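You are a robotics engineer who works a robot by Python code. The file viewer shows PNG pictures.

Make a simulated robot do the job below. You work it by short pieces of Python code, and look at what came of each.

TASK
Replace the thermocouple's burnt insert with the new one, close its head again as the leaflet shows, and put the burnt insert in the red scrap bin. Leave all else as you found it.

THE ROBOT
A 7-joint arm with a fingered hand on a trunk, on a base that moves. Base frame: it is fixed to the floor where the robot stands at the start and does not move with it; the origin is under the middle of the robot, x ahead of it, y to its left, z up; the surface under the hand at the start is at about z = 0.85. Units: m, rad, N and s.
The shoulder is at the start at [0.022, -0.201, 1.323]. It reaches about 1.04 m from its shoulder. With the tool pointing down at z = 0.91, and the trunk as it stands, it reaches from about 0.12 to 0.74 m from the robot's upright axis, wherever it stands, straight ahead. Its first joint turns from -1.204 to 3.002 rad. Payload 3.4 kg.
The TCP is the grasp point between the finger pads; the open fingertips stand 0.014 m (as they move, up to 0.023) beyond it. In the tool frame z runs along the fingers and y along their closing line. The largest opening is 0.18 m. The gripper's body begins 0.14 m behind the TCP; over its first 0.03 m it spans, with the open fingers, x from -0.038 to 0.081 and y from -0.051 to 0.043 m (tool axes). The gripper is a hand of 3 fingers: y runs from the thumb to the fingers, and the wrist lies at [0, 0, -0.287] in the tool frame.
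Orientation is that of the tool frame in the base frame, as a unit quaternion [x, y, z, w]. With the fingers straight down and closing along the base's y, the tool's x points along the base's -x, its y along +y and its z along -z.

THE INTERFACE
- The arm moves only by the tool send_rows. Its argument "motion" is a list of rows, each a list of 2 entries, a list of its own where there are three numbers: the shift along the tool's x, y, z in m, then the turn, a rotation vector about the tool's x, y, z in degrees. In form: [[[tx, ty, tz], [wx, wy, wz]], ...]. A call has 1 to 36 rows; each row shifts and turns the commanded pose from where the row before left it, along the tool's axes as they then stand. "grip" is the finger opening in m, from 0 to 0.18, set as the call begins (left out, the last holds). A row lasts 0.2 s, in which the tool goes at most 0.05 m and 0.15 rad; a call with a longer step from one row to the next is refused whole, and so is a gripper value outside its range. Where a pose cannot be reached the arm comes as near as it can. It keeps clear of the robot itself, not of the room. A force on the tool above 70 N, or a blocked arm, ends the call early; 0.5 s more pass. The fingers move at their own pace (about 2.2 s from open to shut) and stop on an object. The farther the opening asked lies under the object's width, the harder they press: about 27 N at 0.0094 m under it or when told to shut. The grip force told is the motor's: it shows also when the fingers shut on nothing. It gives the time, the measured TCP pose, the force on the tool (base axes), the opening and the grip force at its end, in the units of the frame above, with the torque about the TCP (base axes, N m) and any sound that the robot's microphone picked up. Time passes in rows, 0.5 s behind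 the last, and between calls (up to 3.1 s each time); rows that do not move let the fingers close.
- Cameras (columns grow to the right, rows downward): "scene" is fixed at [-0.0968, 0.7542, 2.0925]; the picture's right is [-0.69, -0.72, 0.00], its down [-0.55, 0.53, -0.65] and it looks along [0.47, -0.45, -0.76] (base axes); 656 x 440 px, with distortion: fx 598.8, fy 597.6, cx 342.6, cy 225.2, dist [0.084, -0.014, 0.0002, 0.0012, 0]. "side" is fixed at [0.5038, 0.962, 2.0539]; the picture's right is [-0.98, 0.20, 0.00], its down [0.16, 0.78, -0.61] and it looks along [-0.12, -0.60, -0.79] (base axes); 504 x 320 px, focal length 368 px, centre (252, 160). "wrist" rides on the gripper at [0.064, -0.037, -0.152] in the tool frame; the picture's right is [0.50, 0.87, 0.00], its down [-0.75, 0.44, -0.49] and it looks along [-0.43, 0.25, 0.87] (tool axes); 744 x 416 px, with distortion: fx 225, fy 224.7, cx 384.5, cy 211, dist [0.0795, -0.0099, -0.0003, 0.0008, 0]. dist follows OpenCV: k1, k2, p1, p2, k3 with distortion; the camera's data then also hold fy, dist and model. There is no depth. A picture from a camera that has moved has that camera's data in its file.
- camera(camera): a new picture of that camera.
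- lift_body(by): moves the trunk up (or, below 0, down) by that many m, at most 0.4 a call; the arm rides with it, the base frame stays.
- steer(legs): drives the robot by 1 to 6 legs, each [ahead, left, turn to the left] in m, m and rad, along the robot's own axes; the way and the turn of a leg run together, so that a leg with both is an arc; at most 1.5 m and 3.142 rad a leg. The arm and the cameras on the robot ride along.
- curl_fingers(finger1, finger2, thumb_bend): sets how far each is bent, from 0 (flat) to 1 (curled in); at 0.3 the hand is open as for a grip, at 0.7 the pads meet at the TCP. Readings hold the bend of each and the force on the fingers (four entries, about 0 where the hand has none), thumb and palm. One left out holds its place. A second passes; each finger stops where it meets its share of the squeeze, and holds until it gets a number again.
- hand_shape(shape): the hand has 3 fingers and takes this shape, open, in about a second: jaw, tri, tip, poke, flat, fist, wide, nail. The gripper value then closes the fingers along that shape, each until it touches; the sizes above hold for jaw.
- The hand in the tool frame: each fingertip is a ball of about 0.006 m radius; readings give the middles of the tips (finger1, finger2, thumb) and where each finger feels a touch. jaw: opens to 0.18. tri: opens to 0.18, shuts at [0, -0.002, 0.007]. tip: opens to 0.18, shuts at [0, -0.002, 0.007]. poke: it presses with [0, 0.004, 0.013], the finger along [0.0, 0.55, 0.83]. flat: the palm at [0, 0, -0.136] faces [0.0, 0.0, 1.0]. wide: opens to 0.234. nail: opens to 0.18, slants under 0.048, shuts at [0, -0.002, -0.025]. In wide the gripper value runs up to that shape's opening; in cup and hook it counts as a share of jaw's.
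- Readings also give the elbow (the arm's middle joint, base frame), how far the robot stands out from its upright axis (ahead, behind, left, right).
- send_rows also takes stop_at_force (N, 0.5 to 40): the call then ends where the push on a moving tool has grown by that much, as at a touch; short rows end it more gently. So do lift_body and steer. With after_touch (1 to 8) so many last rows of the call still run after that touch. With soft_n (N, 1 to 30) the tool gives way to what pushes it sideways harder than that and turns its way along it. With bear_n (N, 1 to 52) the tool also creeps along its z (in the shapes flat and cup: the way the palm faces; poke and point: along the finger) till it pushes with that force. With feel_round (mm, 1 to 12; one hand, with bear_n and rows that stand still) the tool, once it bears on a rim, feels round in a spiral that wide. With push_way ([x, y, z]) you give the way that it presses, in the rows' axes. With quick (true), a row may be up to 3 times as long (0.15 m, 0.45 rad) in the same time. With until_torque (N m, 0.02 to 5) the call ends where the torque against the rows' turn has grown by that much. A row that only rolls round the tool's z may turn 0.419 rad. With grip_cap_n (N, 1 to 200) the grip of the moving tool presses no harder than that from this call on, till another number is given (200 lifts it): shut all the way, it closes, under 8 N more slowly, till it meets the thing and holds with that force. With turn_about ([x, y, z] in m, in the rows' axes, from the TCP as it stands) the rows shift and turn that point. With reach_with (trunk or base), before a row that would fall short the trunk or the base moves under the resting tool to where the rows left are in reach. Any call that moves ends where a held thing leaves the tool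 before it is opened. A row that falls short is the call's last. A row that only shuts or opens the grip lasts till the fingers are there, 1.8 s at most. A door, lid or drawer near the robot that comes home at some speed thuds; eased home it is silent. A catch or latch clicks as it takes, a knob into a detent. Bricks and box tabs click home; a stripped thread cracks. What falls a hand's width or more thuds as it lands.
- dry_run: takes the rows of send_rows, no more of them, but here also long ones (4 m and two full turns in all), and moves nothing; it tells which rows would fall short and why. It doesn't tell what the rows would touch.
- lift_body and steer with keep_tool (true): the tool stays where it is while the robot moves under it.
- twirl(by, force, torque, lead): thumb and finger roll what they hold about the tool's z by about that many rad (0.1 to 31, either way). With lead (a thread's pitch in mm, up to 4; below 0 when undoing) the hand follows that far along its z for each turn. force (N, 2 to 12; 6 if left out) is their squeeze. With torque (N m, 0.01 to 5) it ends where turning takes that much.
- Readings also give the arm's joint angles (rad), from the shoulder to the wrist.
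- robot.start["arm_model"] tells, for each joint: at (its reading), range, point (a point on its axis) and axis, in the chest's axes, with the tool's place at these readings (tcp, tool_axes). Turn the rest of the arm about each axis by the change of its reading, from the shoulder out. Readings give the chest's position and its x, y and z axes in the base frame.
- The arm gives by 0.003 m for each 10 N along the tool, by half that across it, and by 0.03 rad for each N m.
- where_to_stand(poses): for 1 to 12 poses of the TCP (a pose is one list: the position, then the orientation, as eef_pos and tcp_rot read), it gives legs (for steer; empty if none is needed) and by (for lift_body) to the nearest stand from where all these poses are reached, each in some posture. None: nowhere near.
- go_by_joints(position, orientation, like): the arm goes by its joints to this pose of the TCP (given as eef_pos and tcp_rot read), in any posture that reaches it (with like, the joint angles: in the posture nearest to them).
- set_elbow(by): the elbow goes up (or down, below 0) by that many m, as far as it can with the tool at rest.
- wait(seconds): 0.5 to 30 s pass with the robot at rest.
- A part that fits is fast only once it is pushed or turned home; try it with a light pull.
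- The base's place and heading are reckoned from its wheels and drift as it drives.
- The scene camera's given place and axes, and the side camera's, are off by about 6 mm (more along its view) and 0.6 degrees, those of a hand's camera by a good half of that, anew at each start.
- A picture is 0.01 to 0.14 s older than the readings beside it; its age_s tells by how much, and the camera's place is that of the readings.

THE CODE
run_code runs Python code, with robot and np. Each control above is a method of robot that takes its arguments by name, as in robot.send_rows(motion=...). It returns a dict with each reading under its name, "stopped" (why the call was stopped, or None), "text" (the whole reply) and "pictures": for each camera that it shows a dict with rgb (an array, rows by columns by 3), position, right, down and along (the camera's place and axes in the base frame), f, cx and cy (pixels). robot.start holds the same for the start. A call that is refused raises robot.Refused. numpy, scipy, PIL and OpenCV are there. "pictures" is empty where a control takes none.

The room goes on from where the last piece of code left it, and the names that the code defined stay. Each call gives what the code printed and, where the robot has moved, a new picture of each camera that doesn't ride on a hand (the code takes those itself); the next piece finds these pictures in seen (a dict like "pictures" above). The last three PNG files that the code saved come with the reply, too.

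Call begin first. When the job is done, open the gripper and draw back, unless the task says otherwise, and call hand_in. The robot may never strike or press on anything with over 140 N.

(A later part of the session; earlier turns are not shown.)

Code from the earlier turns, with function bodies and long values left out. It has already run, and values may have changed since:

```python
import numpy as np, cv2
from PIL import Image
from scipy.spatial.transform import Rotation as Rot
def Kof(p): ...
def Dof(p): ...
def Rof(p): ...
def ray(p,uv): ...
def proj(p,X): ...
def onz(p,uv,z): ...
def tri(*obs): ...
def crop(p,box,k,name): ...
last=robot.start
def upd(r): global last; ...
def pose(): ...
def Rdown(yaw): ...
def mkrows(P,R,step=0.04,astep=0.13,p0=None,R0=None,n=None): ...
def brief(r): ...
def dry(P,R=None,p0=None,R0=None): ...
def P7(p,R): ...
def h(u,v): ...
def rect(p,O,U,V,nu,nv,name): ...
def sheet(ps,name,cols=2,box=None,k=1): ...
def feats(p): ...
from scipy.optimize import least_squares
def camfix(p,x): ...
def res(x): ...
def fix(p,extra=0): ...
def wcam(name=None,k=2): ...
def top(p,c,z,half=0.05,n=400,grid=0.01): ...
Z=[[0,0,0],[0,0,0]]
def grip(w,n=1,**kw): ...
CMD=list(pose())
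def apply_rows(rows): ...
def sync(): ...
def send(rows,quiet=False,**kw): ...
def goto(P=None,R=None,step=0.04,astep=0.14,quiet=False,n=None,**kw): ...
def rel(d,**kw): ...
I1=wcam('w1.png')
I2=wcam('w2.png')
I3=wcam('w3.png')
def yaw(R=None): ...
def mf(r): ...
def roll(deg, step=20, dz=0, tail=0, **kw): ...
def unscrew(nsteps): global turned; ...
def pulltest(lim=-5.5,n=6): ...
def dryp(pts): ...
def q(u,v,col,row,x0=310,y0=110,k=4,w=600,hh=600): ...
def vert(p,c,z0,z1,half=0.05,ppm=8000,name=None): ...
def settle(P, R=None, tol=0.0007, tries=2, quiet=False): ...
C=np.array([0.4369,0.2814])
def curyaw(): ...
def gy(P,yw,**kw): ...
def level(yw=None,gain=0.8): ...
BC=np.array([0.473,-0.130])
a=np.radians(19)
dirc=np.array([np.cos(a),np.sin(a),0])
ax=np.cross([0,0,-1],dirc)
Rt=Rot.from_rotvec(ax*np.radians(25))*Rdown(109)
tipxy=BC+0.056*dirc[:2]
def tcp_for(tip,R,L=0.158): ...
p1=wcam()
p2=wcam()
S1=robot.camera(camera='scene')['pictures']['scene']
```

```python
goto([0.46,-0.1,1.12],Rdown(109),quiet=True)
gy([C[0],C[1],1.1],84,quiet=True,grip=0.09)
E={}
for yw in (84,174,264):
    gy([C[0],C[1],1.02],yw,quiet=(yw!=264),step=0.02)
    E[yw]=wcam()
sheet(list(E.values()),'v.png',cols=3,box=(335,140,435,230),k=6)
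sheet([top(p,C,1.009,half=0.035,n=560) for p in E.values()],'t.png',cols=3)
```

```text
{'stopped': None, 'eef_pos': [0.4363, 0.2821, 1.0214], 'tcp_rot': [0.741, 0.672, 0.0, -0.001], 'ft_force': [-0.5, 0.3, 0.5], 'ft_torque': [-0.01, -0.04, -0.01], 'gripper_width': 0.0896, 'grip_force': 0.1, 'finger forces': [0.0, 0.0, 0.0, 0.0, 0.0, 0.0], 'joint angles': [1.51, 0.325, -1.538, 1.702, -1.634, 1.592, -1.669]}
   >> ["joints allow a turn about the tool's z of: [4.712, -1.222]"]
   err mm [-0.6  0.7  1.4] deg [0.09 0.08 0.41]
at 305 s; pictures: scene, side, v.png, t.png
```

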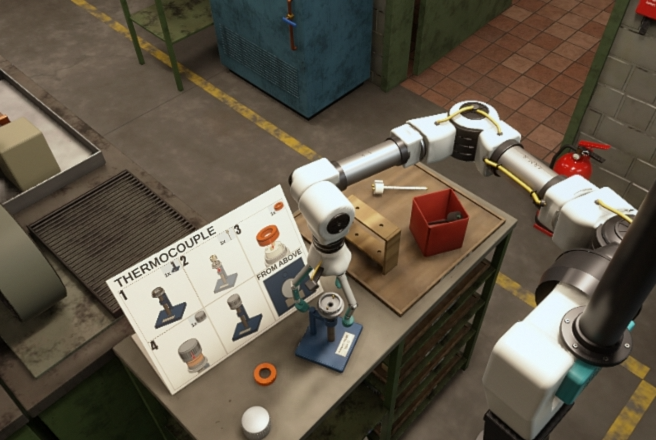

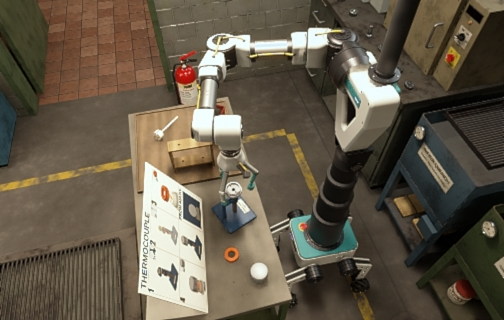

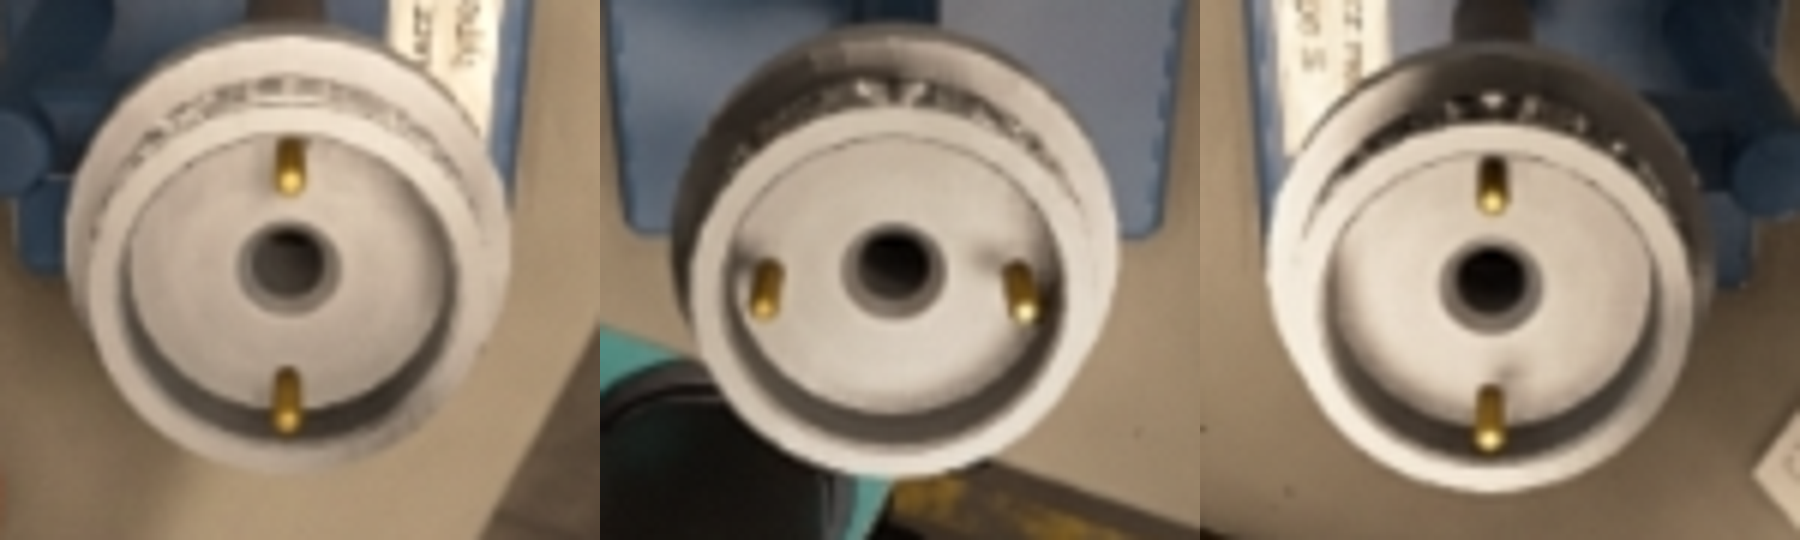

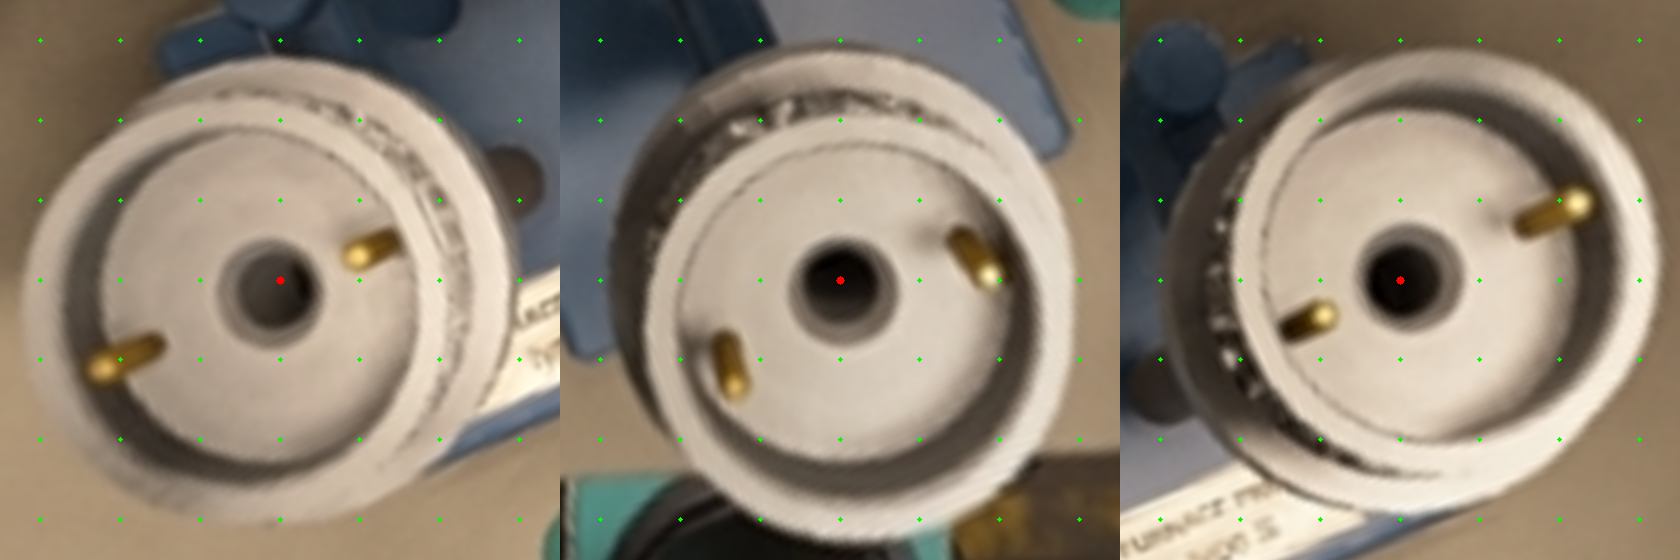

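```python
P1=tri((E[84],q(290,180,0,0,335,140,6,600,540)),(E[174],q(1025,308,1,0,335,140,6,600,540)),(E[264],q(1490,437,2,0,335,140,6,600,540)))
P2=tri((E[84],q(287,419,0,0,335,140,6,600,540)),(E[174],q(765,304,1,0,335,140,6,600,540)),(E[264],q(1493,200,2,0,335,140,6,600,540)))
BO=tri((E[84],q(289,269,0,0,335,140,6,600,540)),(E[174],q(893,271,1,0,335,140,6,600,540)),(E[264],q(1492,287,2,0,335,140,6,600,540)))
print(P1,P2,BO,np.degrees(np.arctan2(*(P2[0]-P1[0])[1::-1])))
def Rgrasp(a,g,al):
    al=np.radians(al); a=np.array(a,float);a/=np.linalg.norm(a);g=np.array(g,float);g=g-a*(a@g);g/=np.linalg.norm(g)
    z=-(np.cos(al)*a+np.sin(al)*g); t=np.sin(al)*a-np.cos(al)*g; y=-t
    return Rot.from_matrix(np.c_[np.cross(y,z),y,z])
tipN=np.array([0.604,-0.254,0.861]); termN=np.array([0.7053,-0.1285,0.881])
aN=(termN-tipN)/np.linalg.norm(termN-tipN); print(aN,np.linalg.norm(termN-tipN))
gy([C[0],C[1],1.12],200,quiet=True)
gy([0.6,-0.1,1.12],141,quiet=True)
for al in (60,70,83):
    Rg=Rgrasp(aN,[0,0,1],al)
    Pg=termN-aN*(0.007+0.012)-Rg.apply([0,0.0145,0.007])
    print(al,Pg); dryp([(Pg-Rg.apply([0,0,0.08]),Rg),(Pg,Rg)])
Ri=Rgrasp([0,0,1],[np.cos(np.radians(294)),np.sin(np.radians(294)),0],60)
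dryp([([0.55,0.0,1.2],Rgrasp([0,0,1],[np.cos(np.radians(231)),np.sin(np.radians(231)),0],60)),([C[0],C[1],1.2],Ri),([C[0],C[1],1.03],Ri)])
```

```text
(array([0.4428, 0.267 , 1.0233]), [0.0007, 0.0004, 0.0003]) (array([0.4301, 0.2959, 1.0233]), [0.0008, 0.0006, 0.0002]) (array([0.4363, 0.2815, 1.0121]), [0.0007, 0.0004, 0.0004]) 113.71964208460453
[0.6233 0.7722 0.1231] 0.16251750674927307
60 [ 0.7036 -0.1307  0.8795]
would fall short: row 3, 4 (row 3: joint 4 at its end (1 is at the shoulder); short by 0.035 m and 0.07 rad; the last pose is in reach with the trunk moved by -0.1 m; with reach_with the robot looks for a place from which the rows are in reach)
fingertips at the last pose, as now bent (base frame): [[0.721, -0.178, 0.882], [0.653, -0.123, 0.884], [0.731, -0.095, 0.853]]
70 [ 0.7033 -0.131   0.8822]
would fall short: row 3 (row 3: joint 5 at its end (1 is at the shoulder); short by 0.02 m and 0.0 rad; another posture of the arm reaches the last pose; with reach_with the robot looks for a place from which the rows are in reach)
fingertips at the last pose, as now bent (base frame): [[0.721, -0.178, 0.88], [0.652, -0.123, 0.882], [0.733, -0.092, 0.864]]
83 [ 0.7026 -0.1319  0.8857]
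every row is in reach
fingertips at the last pose, as now bent (base frame): [[0.721, -0.178, 0.878], [0.652, -0.123, 0.879], [0.734, -0.091, 0.879]]
every row is in reach
fingertips at the last pose, as now bent (base frame): [[0.479, 0.294, 1.004], [0.399, 0.257, 1.005], [0.423, 0.311, 1.071]]
at 310 s; pictures: scene, side
```

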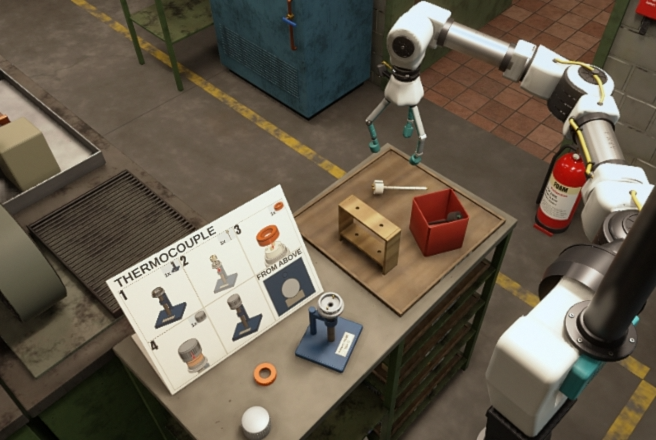

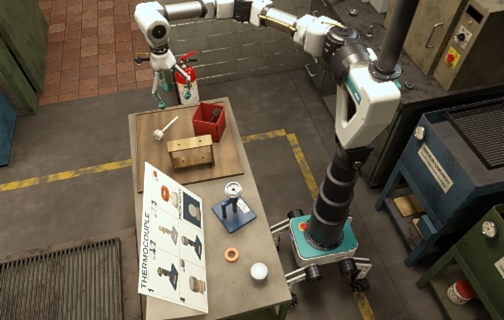

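```python
ims=[]
for f,t in ((0.56,0.62),(0.60,0.66),(0.60,0.70),(0.60,0.74)):
    r=upd(robot.curl_fingers(finger1=f,finger2=f,thumb_bend=t)); print(f,t,r['bend'],r['fingertips'],r['gripper_width'],r['grip_force']); ims.append(wcam())
print(r['text'])
sheet(ims,'v.png',box=(260,100,520,300),k=3)
```

```text
0.56 0.62 [0.56, 0.56, 0.62] [[0.0328, 0.0192, 0.008], [-0.0331, 0.0191, 0.0068], [0.0004, -0.0246, 0.0067]] 0.0394 0.1
0.6 0.66 [0.6, 0.6, 0.66] [[0.0243, 0.0136, 0.007], [-0.0256, 0.0152, 0.0074], [0.0, -0.0165, 0.0072]] 0.0236 0.0
0.6 0.7 [0.6, 0.6, 0.7] [[0.0243, 0.0136, 0.007], [-0.0256, 0.0152, 0.0074], [0.0005, -0.007, 0.0069]] 0.0177 0.1
0.6 0.74 [0.6, 0.6, 0.74] [[0.0243, 0.0136, 0.007], [-0.0256, 0.0152, 0.0074], [0.0, 0.0025, 0.0033]] 0.0127 0.0
clock: 314.9
eef_pos: [0.6018, -0.0988, 1.1202]
tcp_rot: [0.944, -0.33, -0.003, 0.0]
ft_force: [0.6, 0.4, 0.3]
mean force: [0.06, 0.15, -0.14]
ft_torque: [-0.03, 0.03, 0.02]
gripper_width: 0.0127
grip_force: 0.0
shape: fingers
bend: [0.6, 0.6, 0.74]
finger forces: [0.0, 0.1, 0.1, 0.1, 0.0, 0.0]
fingertips: [[0.0243, 0.0136, 0.007], [-0.0256, 0.0152, 0.0074], [0.0, 0.0025, 0.0033]]
joint angles: [1.604, 0.894, -1.412, 1.283, -1.606, 1.751, -0.51]
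elbow: [0.2864, -0.2556, 1.3503]
trunk travel left (down, up): [-0.444, 0.098]
robot x, y, heading: [0.0014, 0.2267, -0.001]
stands out: [0.701, 0.273, 0.258, 0.56]
chest position: [0.0064, 0.218, 1.3386]
chest axes: [[1.0, 0.0002, -0.0085], [-0.0001, 1.0, 0.0051], [0.0085, -0.0051, 1.0]]
at 315 s; pictures: scene, side, v.png
```

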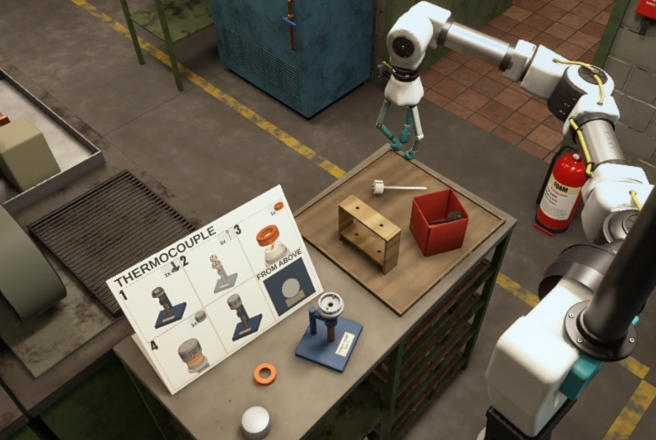

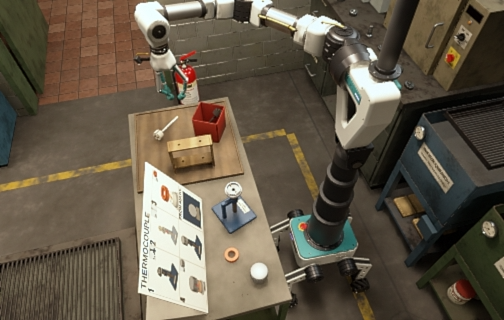

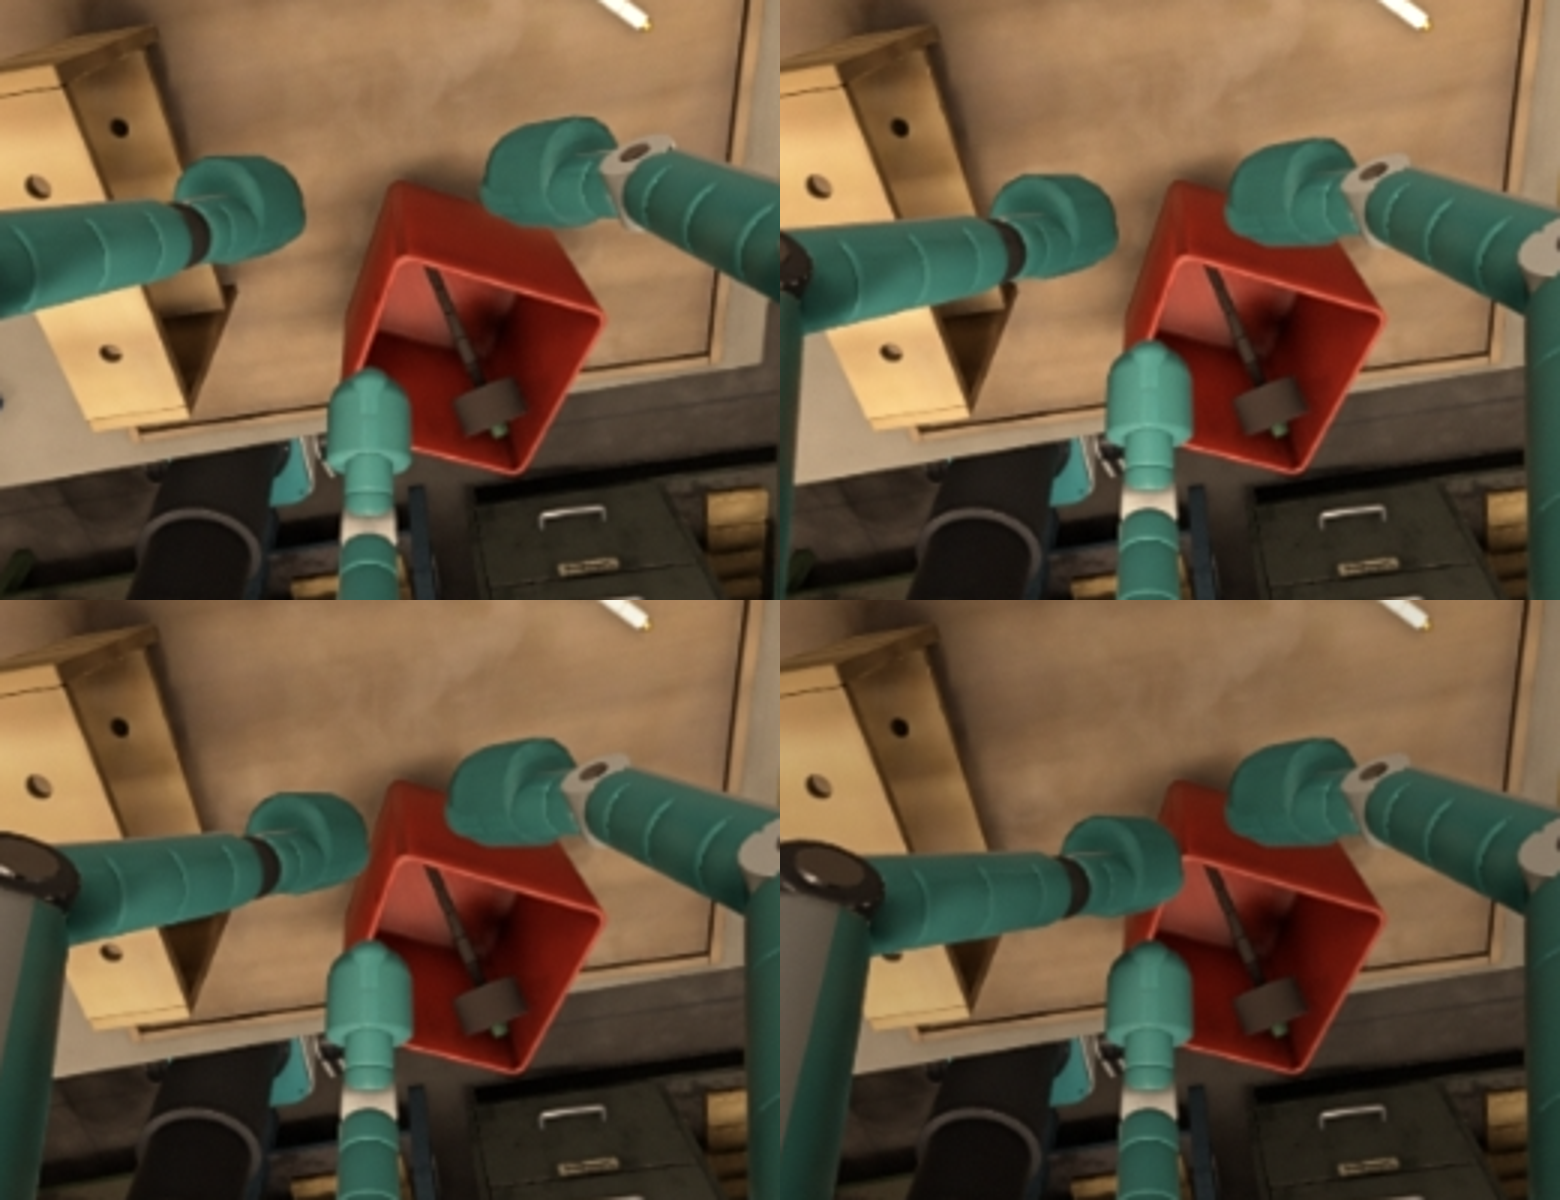

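```python
r=upd(robot.curl_fingers(finger1=0.55,finger2=0.55,thumb_bend=0.6))
r=upd(robot.lift_body(by=-0.14,keep_tool=True)); print(r['text']); sync()
for al in (60,65):
    Rg=Rgrasp(aN,[0,0,1],al)
    Pg=termN-aN*(0.007+0.012)-Rg.apply([0,0.0145,0.007])
    print(al,Pg); dryp([(Pg+[0,0,0.08],Rg),(Pg,Rg)])
```

```text
clock: 318.9
eef_pos: [0.603, -0.0994, 1.1217]
tcp_rot: [0.944, -0.33, -0.003, 0.0]
ft_force: [-0.6, -0.1, -1.2]
ft_torque: [0.03, 0.03, -0.01]
gripper_width: 0.0445
grip_force: 0.2
shape: fingers
bend: [0.55, 0.55, 0.6]
finger forces: [0.0, 0.0, 0.0, 0.0, 0.0, 0.0]
fingertips: [[0.0337, 0.0205, 0.0069], [-0.0344, 0.0208, 0.0072], [0.0001, -0.0292, 0.0077]]
joint angles: [1.868, 0.848, -1.353, 1.208, -1.564, 1.991, -0.518]
elbow: [0.3101, -0.2466, 1.2682]
trunk travel left (down, up): [-0.304, 0.238]
robot x, y, heading: [0.0014, 0.2267, -0.001]
stands out: [0.702, 0.273, 0.258, 0.55]
chest position: [0.0258, 0.2181, 1.1988]
chest axes: [[0.9975, 0.0005, -0.0706], [-0.0001, 1.0, 0.0051], [0.0706, -0.0051, 0.9975]]
60 [ 0.7036 -0.1307  0.8795]
every row is in reach
fingertips at the last pose, as now bent (base frame): [[0.716, -0.169, 0.881], [0.662, -0.126, 0.881], [0.717, -0.113, 0.861]]
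65 [ 0.7035 -0.1308  0.8809]
every row is in reach
fingertips at the last pose, as now bent (base frame): [[0.715, -0.17, 0.881], [0.662, -0.126, 0.88], [0.718, -0.112, 0.864]]
at 319 s; pictures: scene, side
```

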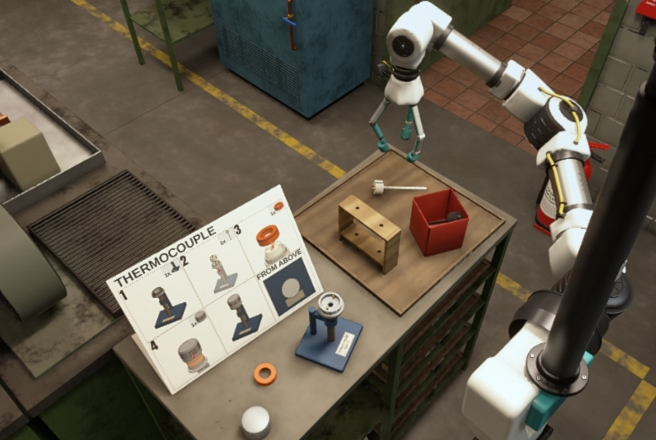

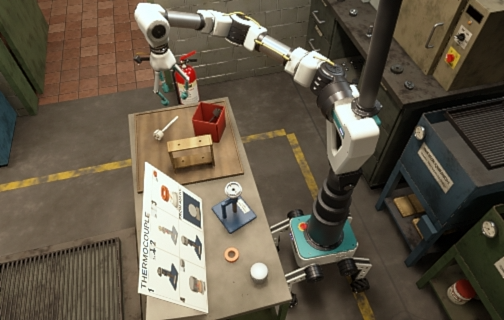

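```python
AL=63
Rg=Rgrasp(aN,[0,0,1],AL)
Pg=termN-aN*(0.007+0.012)-Rg.apply([0,0.0145,0.007])
gy([0.68,-0.15,1.0],141,quiet=True)
gy([0.69,-0.15,0.93],141,step=0.02); J1=wcam('w1.png')
goto(Pg+[0,0,0.05],Rg,step=0.02,astep=0.06); J2=wcam('w2.png')
print(last['elbow'])
```

```text
{'stopped': None, 'eef_pos': [0.6887, -0.149, 0.9312], 'tcp_rot': [0.942, -0.334, 0.0, 0.0], 'ft_force': [-0.4, -0.3, -0.3], 'ft_torque': [0.03, 0.03, 0.01], 'gripper_width': 0.0445, 'grip_force': 0.0, 'finger forces': [0.0, 0.0, 0.1, 0.0, 0.0, 0.0], 'joint angles': [1.599, 0.771, -1.443, 0.906, -1.662, 1.637, -0.759]}
   >> ["joints allow a turn about the tool's z of: [3.665, -2.094]"]
   err mm [-1.3  1.   1.2] deg [ 0.   -0.   -0.05]
{'stopped': None, 'eef_pos': [0.7024, -0.1307, 0.9311], 'tcp_rot': [0.928, -0.331, -0.056, 0.162], 'ft_force': [-0.6, -0.5, -0.4], 'ft_torque': [0.02, 0.0, -0.02], 'gripper_width': 0.0445, 'grip_force': 0.0, 'finger forces': [0.0, 0.0, 0.0, 0.0, 0.0, 0.0], 'joint angles': [1.658, 0.41, -1.592, 0.466, -1.817, 1.812, -0.864]}
   >> ["joints allow a turn about the tool's z of: [3.84, -2.094]"]
   err mm [-1.1  0.   0.8] deg [ 0.03 -0.27 -0.32]
[0.4034, -0.1006, 1.2169]
at 324 s; pictures: scene, side, w1.png, w2.png
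```

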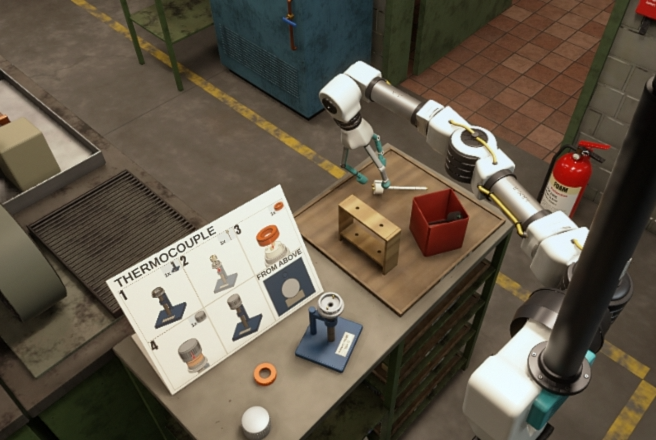

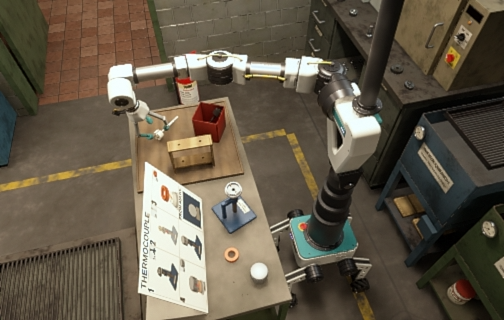

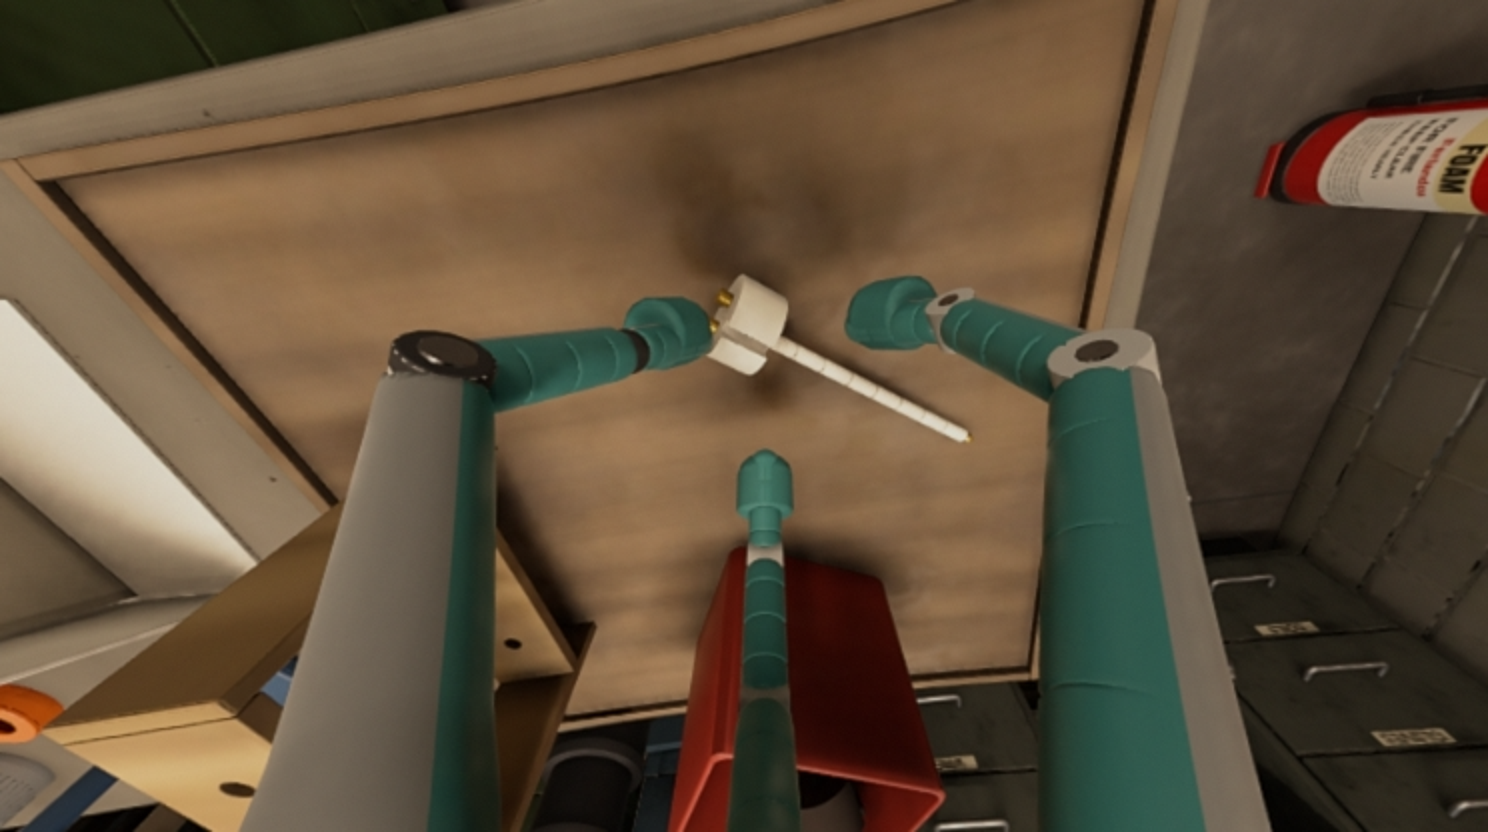

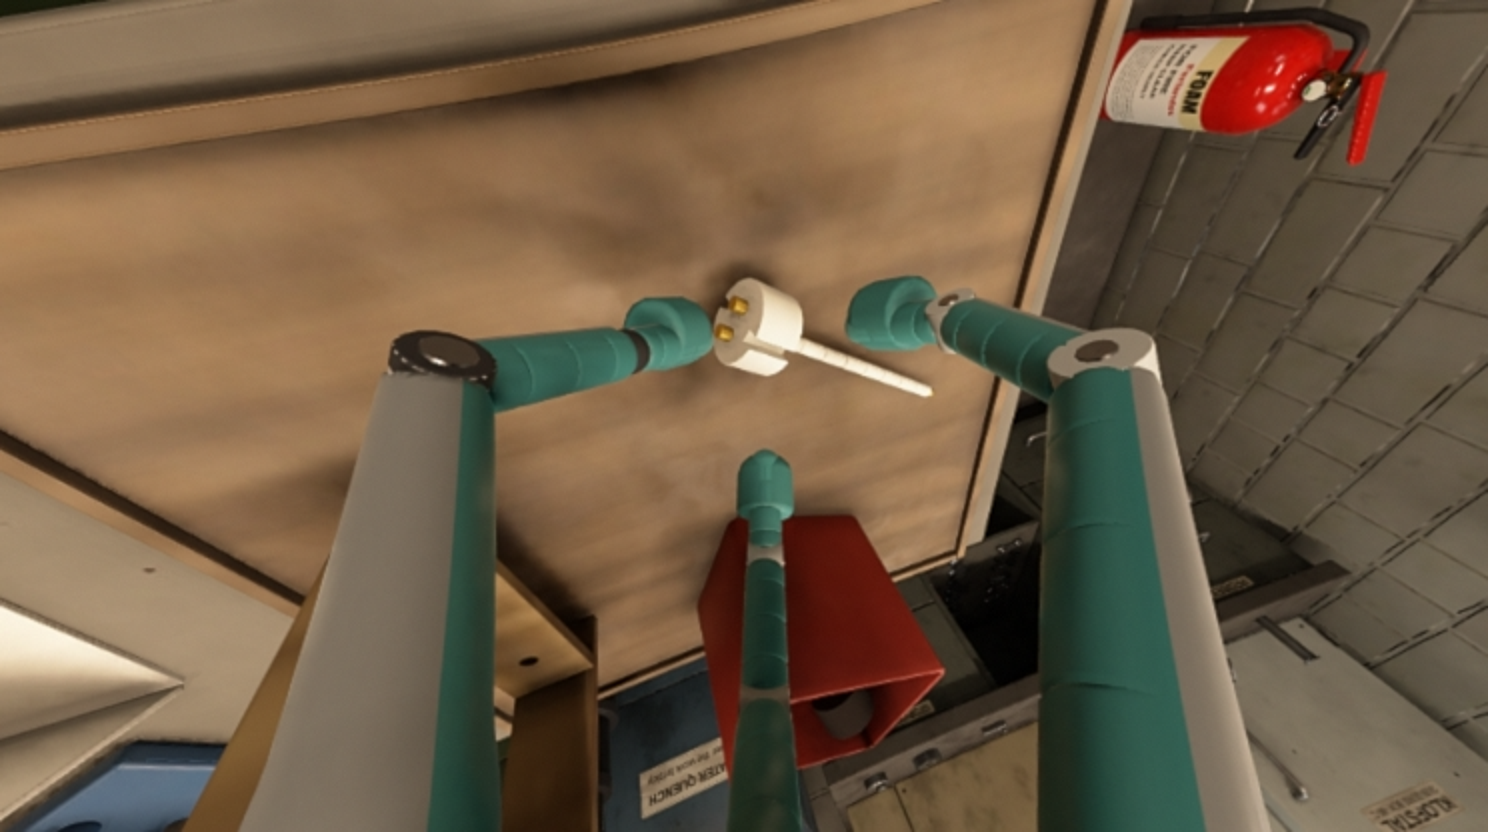

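```python
DIM=dict(R=0.019,Hh=0.022,L=0.154,rs=0.004,ht=0.007)
th=np.linspace(0,2*np.pi,48,endpoint=False)
def circ(r,z,cx=0,cy=0): return np.c_[cx+r*np.cos(th),cy+r*np.sin(th),np.full_like(th,z)]
def parts(D):  # insert frame: origin top face, z=a (up), x=g (groove), y=terminals
    return [np.r_[circ(D['R'],0),circ(D['R'],-D['Hh'])],
            np.r_[circ(D['rs'],-D['Hh']),circ(D['rs'],-D['L']+0.005)],
            np.r_[circ(0.002,-D['L']+0.005),circ(0.001,-D['L'])],
            np.r_[circ(0.0035,0,0,0.007),circ(0.0035,D['ht'],0,0.007)],
            np.r_[circ(0.0035,0,0,-0.007),circ(0.0035,D['ht'],0,-0.007)]]
def overlay(p,o,Rm,box,k=6,D=None):
    D=D or DIM
    im=np.array(Image.fromarray(p['rgb']).crop(box).resize(((box[2]-box[0])*k,(box[3]-box[1])*k),Image.BICUBIC))
    def px(X): return ((proj(p,o+Rm.apply(X))-box[:2]+0.5)*k-0.5)
    for P_ in parts(D):
        uv=px(P_).astype(np.float32); cv2.polylines(im,[np.round(cv2.convexHull(uv)).astype(int)],True,(0,0,255),1)
    for X in (circ(D['R'],0),circ(0.0035,D['ht'],0,0.007),circ(0.0035,D['ht'],0,-0.007)):
        cv2.polylines(im,[np.round(px(X)).astype(int)],True,(255,0,0),1)
    for s_ in (1,-1):
        X=np.array([[0.0188,0.0025,-D['Hh']],[0.0188,0.0025,0],[0.013,0.0025,0],[0.013,-0.0025,0],[0.0188,-0.0025,0],[0.0188,-0.0025,-D['Hh']]])*[s_,1,1]
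        cv2.polylines(im,[np.round(px(X)).astype(int)],False,(0,200,0),1)
    return im
def frame(a,g):
    a=np.array(a,float)/np.linalg.norm(a);g=np.array(g,float);g=g-a*(a@g);g/=np.linalg.norm(g)
    return Rot.from_matrix(np.c_[g,np.cross(a,g),a])
oN=termN-aN*0.007;RN=frame(aN,[0,0,1])
from scipy.spatial import ConvexHull
from skimage import measure
```

```text
Traceback (most recent call last):
  File "code50", line 28, in <module>
    from skimage import measure
ModuleNotFoundError: No module named 'skimage'
at 324 s; pictures: none, as the robot has not moved
```

```python
from scipy.ndimage import map_coordinates
def edges_near(p,o,Rm,D,search=2.5,sign=1):
    g=p['rgb'].astype(float); g=g[...,2]  # blue channel: white against brown
    hulls=[]
    for P_ in parts(D):
        uv=proj(p,o+Rm.apply(P_)); hulls.append((uv,ConvexHull(uv)))
    out=[]
    for i in (0,1):
        uv,hl=hulls[i]; vs=uv[hl.vertices]
        pts=[];acc=0
        for A,Bp in zip(vs,np.roll(vs,-1,0)):
            l=np.linalg.norm(Bp-A)
            if l<1e-6: continue
            d=(Bp-A)/l;nrm=np.array([d[1],-d[0]])
            s_=acc
            while s_<l: pts.append((A+d*s_,nrm)); s_+=1.5
            acc=s_-l
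        for x,nrm in pts:
            if any(j!=i and (hulls[j][1].equations@np.r_[x,1]).max()<2.5 for j in range(len(hulls))): continue
            ss=np.arange(-search,search+0.01,0.1)
            pr=map_coordinates(g,[x[1]+nrm[1]*ss,x[0]+nrm[0]*ss],order=3,prefilter=False)
            gr=-np.gradient(pr)*sign;k=np.argmax(gr)
            if 0<k<len(ss)-1 and gr[k]>2.0:
                e=x+nrm*ss[k]
                c=map_coordinates(p['rgb'][...,1].astype(float)-p['rgb'][...,0],[[e[1]+2*nrm[1]],[e[0]+2*nrm[0]]],order=1)[0]
                if c<5: out.append((i,e))
    return out
def sdist(p,o,Rm,D,ed):
    res=[]
    PP=parts(D)
    for i in (0,1):
        E_=np.array([e for j,e in ed if j==i])
        if len(E_)==0: continue
        uv=proj(p,o+Rm.apply(PP[i])); eq=ConvexHull(uv).equations
        res.append((np.c_[E_,np.ones(len(E_))]@eq.T).max(1))
    return np.concatenate(res)
def fitins(pics,o,Rm,pts=(),dims=False,iters=4,pri=(0.004,0.05)):
    D=dict(DIM); x=np.zeros(10)
    def unpack(x):
        D2=dict(DIM)
        if dims: D2['R']+=x[6];D2['Hh']+=x[7];D2['L']+=x[8];D2['rs']+=x[9]
        return o+x[:3],Rm*Rot.from_rotvec(x[3:6]),D2
    for it in range(iters):
        eds=[edges_near(p,*unpack(x)) for p in pics]
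        def f(x):
            o2,R2,D2=unpack(x)
            r=[sdist(p,o2,R2,D2,ed)/0.5 for p,ed in zip(pics,eds) if ed]
            for p,name,uv in pts:
                X={'tip':[0,0,-D2['L']],'t+':[0,0.007,D2['ht']],'t-':[0,-0.007,D2['ht']]}[name] if isinstance(name,str) else name
                r.append((proj(p,o2+R2.apply(X))[0]-uv)/0.25)
            r=np.concatenate(r); r=np.sign(r)*np.sqrt(np.log1p(r*r))
            return np.r_[r,x[:3]/pri[0],x[3:6]/pri[1],x[6:]/0.002]
        s=least_squares(f,x,x_scale=1e-3,diff_step=None);x=s.x
    print('n',[len(e) for e in eds],'med',np.median(np.abs(s.fun)),'sd',np.sqrt(np.diag(np.linalg.inv(s.jac.T@s.jac)))[:6]*1000)
    return unpack(x)
pts=[(I1,'tip',h(783,86)),(I2,'tip',h(909,378)),(I3,'tip',h(694,434)),(J1,'tip',h(971,439))]
o1,R1,D1_=fitins([I1,I2,I3,J1,J2],oN,RN,pts,dims=True)
print(o1,oN,R1.as_matrix(),D1_)
sheet([overlay(p,o1,R1,(340,125,500,235),5,D1_) for p in (J1,J2)]+[overlay(I2,o1,R1,(320,100,480,210),5,D1_),overlay(I3,o1,R1,(310,90,470,200),5,D1_)],'v.png')
```

```text
n [209, 184, 177, 195, 154] med 0.831294348110015 sd [ 0.0814  0.0936  0.1885  0.7022  2.6984 39.8885]
[ 0.7015 -0.1328  0.8818] [ 0.7009 -0.1339  0.8801] [[-0.087   0.775   0.626 ]
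 [-0.0932 -0.6319  0.7694]
 [ 0.9918  0.0086  0.1272]] {'R': np.float64(0.019505446565042887), 'Hh': np.float64(0.021448602571329606), 'L': np.float64(0.15768680526877993), 'rs': np.float64(0.003600028875634753), 'ht': 0.007}
at 324 s; pictures: v.png
```

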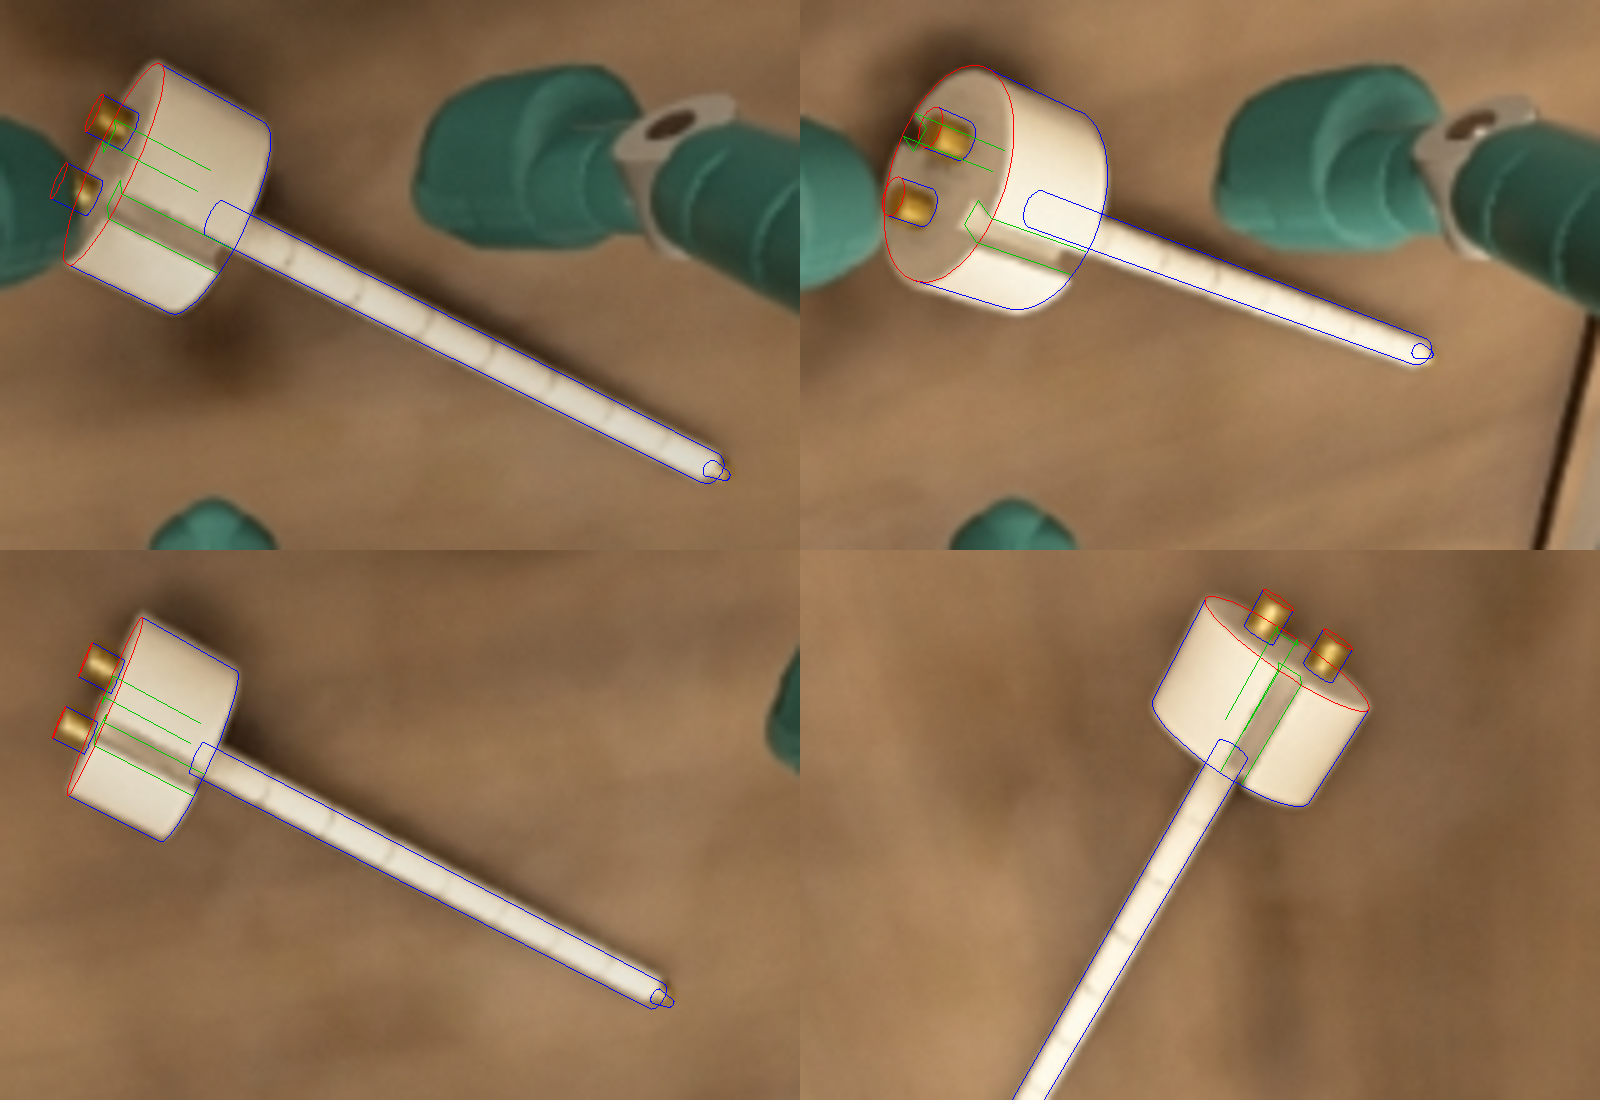

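```python
DIM.update(R=0.0193,Hh=0.0218,L=0.157,rs=0.0036,ht=0.006)
aN=R1.apply([0,0,1]); oN=o1.copy(); RN=frame(aN,[0,0,1])
Rg=Rgrasp(aN,[0,0,1],AL)
Pg=oN-aN*0.011-Rg.apply([0,0.0144,0.007]); print(Pg)
r=upd(robot.curl_fingers(finger1=0.555,finger2=0.555,thumb_bend=0.662)); print(r['fingertips'])
def corr(gp=0.7,gr=0.7):
    p,Rm=pose(); CMD[0]=CMD[0]+gp*(p-CMD[0]); CMD[1]=Rot.from_rotvec(gr*(Rm*CMD[1].inv()).as_rotvec())*CMD[1]
corr()
goto(Pg-Rg.apply([0,0,0.035]),Rg,step=0.01)
corr(0.5,0.5)
goto(Pg-Rg.apply([0,0,0.012]),Rg,step=0.004,stop_at_force=3)
J3=wcam(); print(last['fingertips'],last['shape'])
sheet([overlay(J3,oN,RN,(320,120,520,260),6)],'v.png',cols=1)
```

```text
[ 0.7047 -0.1289  0.8821]
[[0.0337, 0.0205, 0.0069], [-0.0344, 0.0208, 0.0072], [0.0, -0.0159, 0.0077]]
{'stopped': None, 'eef_pos': [0.7122, -0.1196, 0.9135], 'tcp_rot': [0.927, -0.332, -0.058, 0.162], 'ft_force': [0.3, -0.3, 0.3], 'ft_torque': [0.01, 0.01, -0.04], 'gripper_width': 0.0342, 'grip_force': 0.2, 'finger forces': [0.0, 0.0, 0.1, 0.1, 0.0, 0.0], 'joint angles': [1.644, 0.342, -1.571, 0.354, -1.845, 1.794, -0.904]}
   >> ["joints allow a turn about the tool's z of: [3.84, -2.094]"]
   err mm [ 0.1  0.2 -1.5] deg [-0.1   0.08 -0.28]
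{'stopped': None, 'eef_pos': [0.7056, -0.1259, 0.8943], 'tcp_rot': [0.927, -0.332, -0.058, 0.162], 'ft_force': [1.5, -0.3, 0.5], 'ft_torque': [-0.01, 0.01, 0.01], 'gripper_width': 0.0342, 'grip_force': 0.1, 'finger forces': [0.0, 0.0, 0.0, 0.0, 0.1, 0.0], 'joint angles': [1.614, 0.382, -1.571, 0.417, -1.838, 1.773, -0.873]}
   >> ["joints allow a turn about the tool's z of: [3.84, -2.094]"]
   err mm [-1.7 -0.1  0.9] deg [-0.1   0.08 -0.28]
[[0.0337, 0.0205, 0.0069], [-0.0344, 0.0208, 0.0072], [0.0002, -0.0147, 0.0081]] fingers
at 328 s; pictures: scene, side, v.png
```

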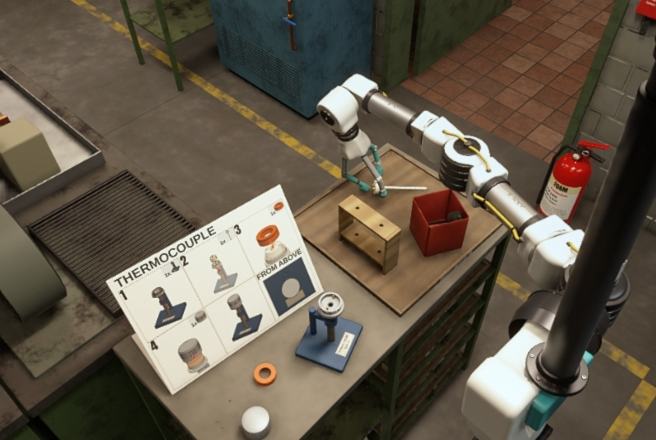

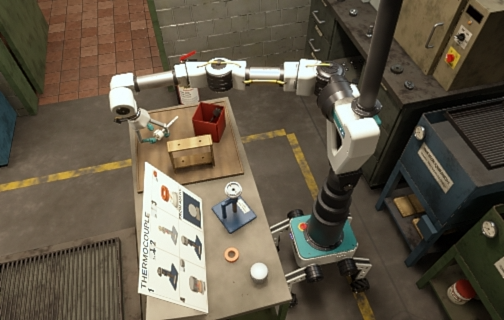

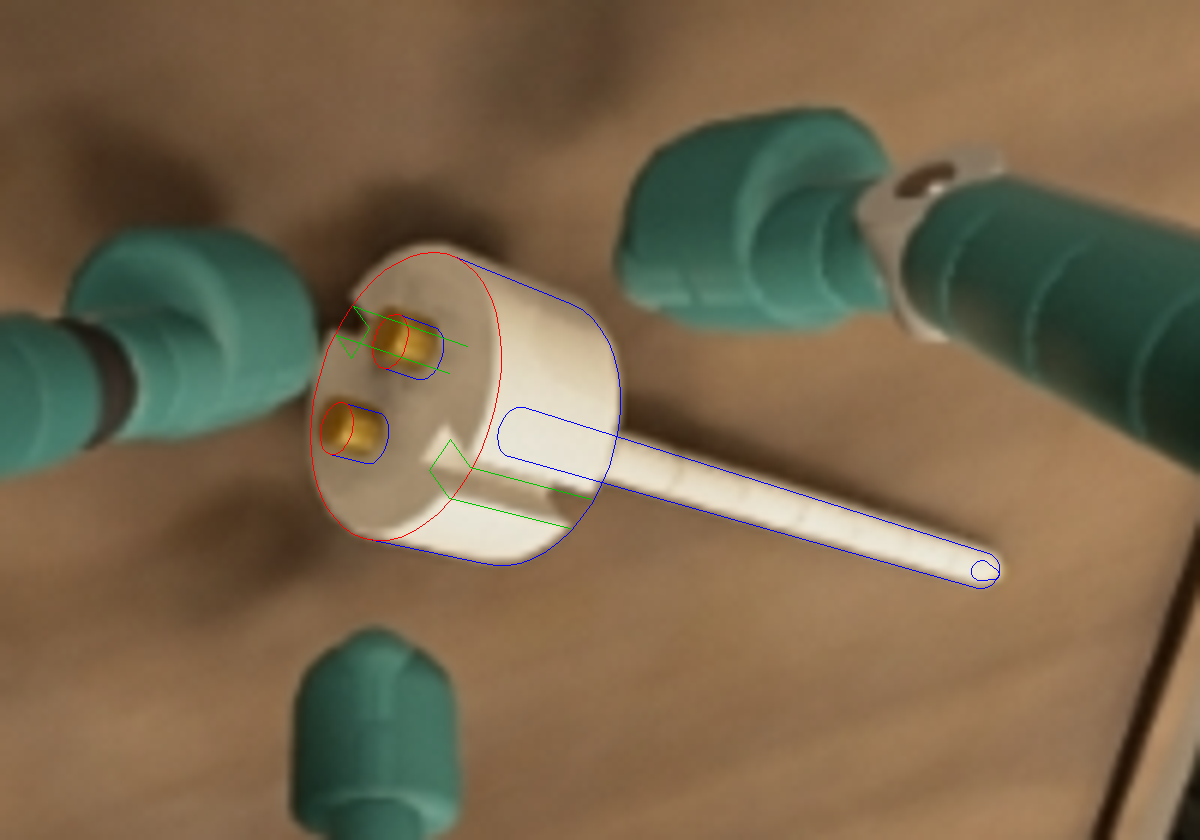

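```python
corr(0.5,0.3)
goto(Pg,Rg,step=0.003,stop_at_force=3)
J4=wcam()
def toolview(p):
    # the same picture with its camera given in the tool frame
    q_=dict(p); q_['position']=CAMT[0]; q_['right'],q_['down'],q_['along']=CAMT[1]; return q_
pp,Rm=pose()
CAMT=(Rm.inv().apply(J4['position']-pp),Rm.inv().apply(Rof(J4)))
print(CAMT)
oT=Rm.inv().apply(oN-pp);RT=Rm.inv()*RN
print('pred',oT,oT+RT.apply([0,0,-0.011]))
o2,R2,_=fitins([toolview(J4)],oT,RT,pri=(0.001,0.005))
print('fit',o2,o2+R2.apply([0,0,-0.011]),R2.apply([0,0,1]))
sheet([overlay(toolview(J4),o2,R2,(320,120,520,260),6)],'v.png',cols=1)
```

```text
{'stopped': None, 'eef_pos': [0.7044, -0.1288, 0.8824], 'tcp_rot': [0.928, -0.33, -0.058, 0.162], 'ft_force': [-0.1, -0.7, -0.3], 'ft_torque': [-0.01, 0.03, 0.03], 'gripper_width': 0.0342, 'grip_force': 0.1, 'finger forces': [0.0, 0.0, 0.0, 0.0, 0.0, 0.1], 'joint angles': [1.599, 0.391, -1.571, 0.428, -1.838, 1.758, -0.867]}
   >> ["joints allow a turn about the tool's z of: [3.84, -2.094]"]
   err mm [-0.3  0.1  0.3] deg [-0.07  0.11 -0.03]
(array([ 0.0606, -0.0335, -0.1511]), array([[ 0.5036,  0.8639, -0.0054],
       [-0.7521,  0.4353, -0.4948],
       [-0.4252,  0.2533,  0.869 ]]))
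pred [0.0003 0.0044 0.0023] [0.0003 0.0142 0.0073]
n [176] med 0.19799813475293848 sd [0.1207 0.1174 0.2996 2.2219 4.1914 4.9843]
fit [0.0016 0.004  0.0004] [0.0016 0.0138 0.0055] [ 0.0006 -0.8906 -0.4549]
at 329 s; pictures: scene, side, v.png
```

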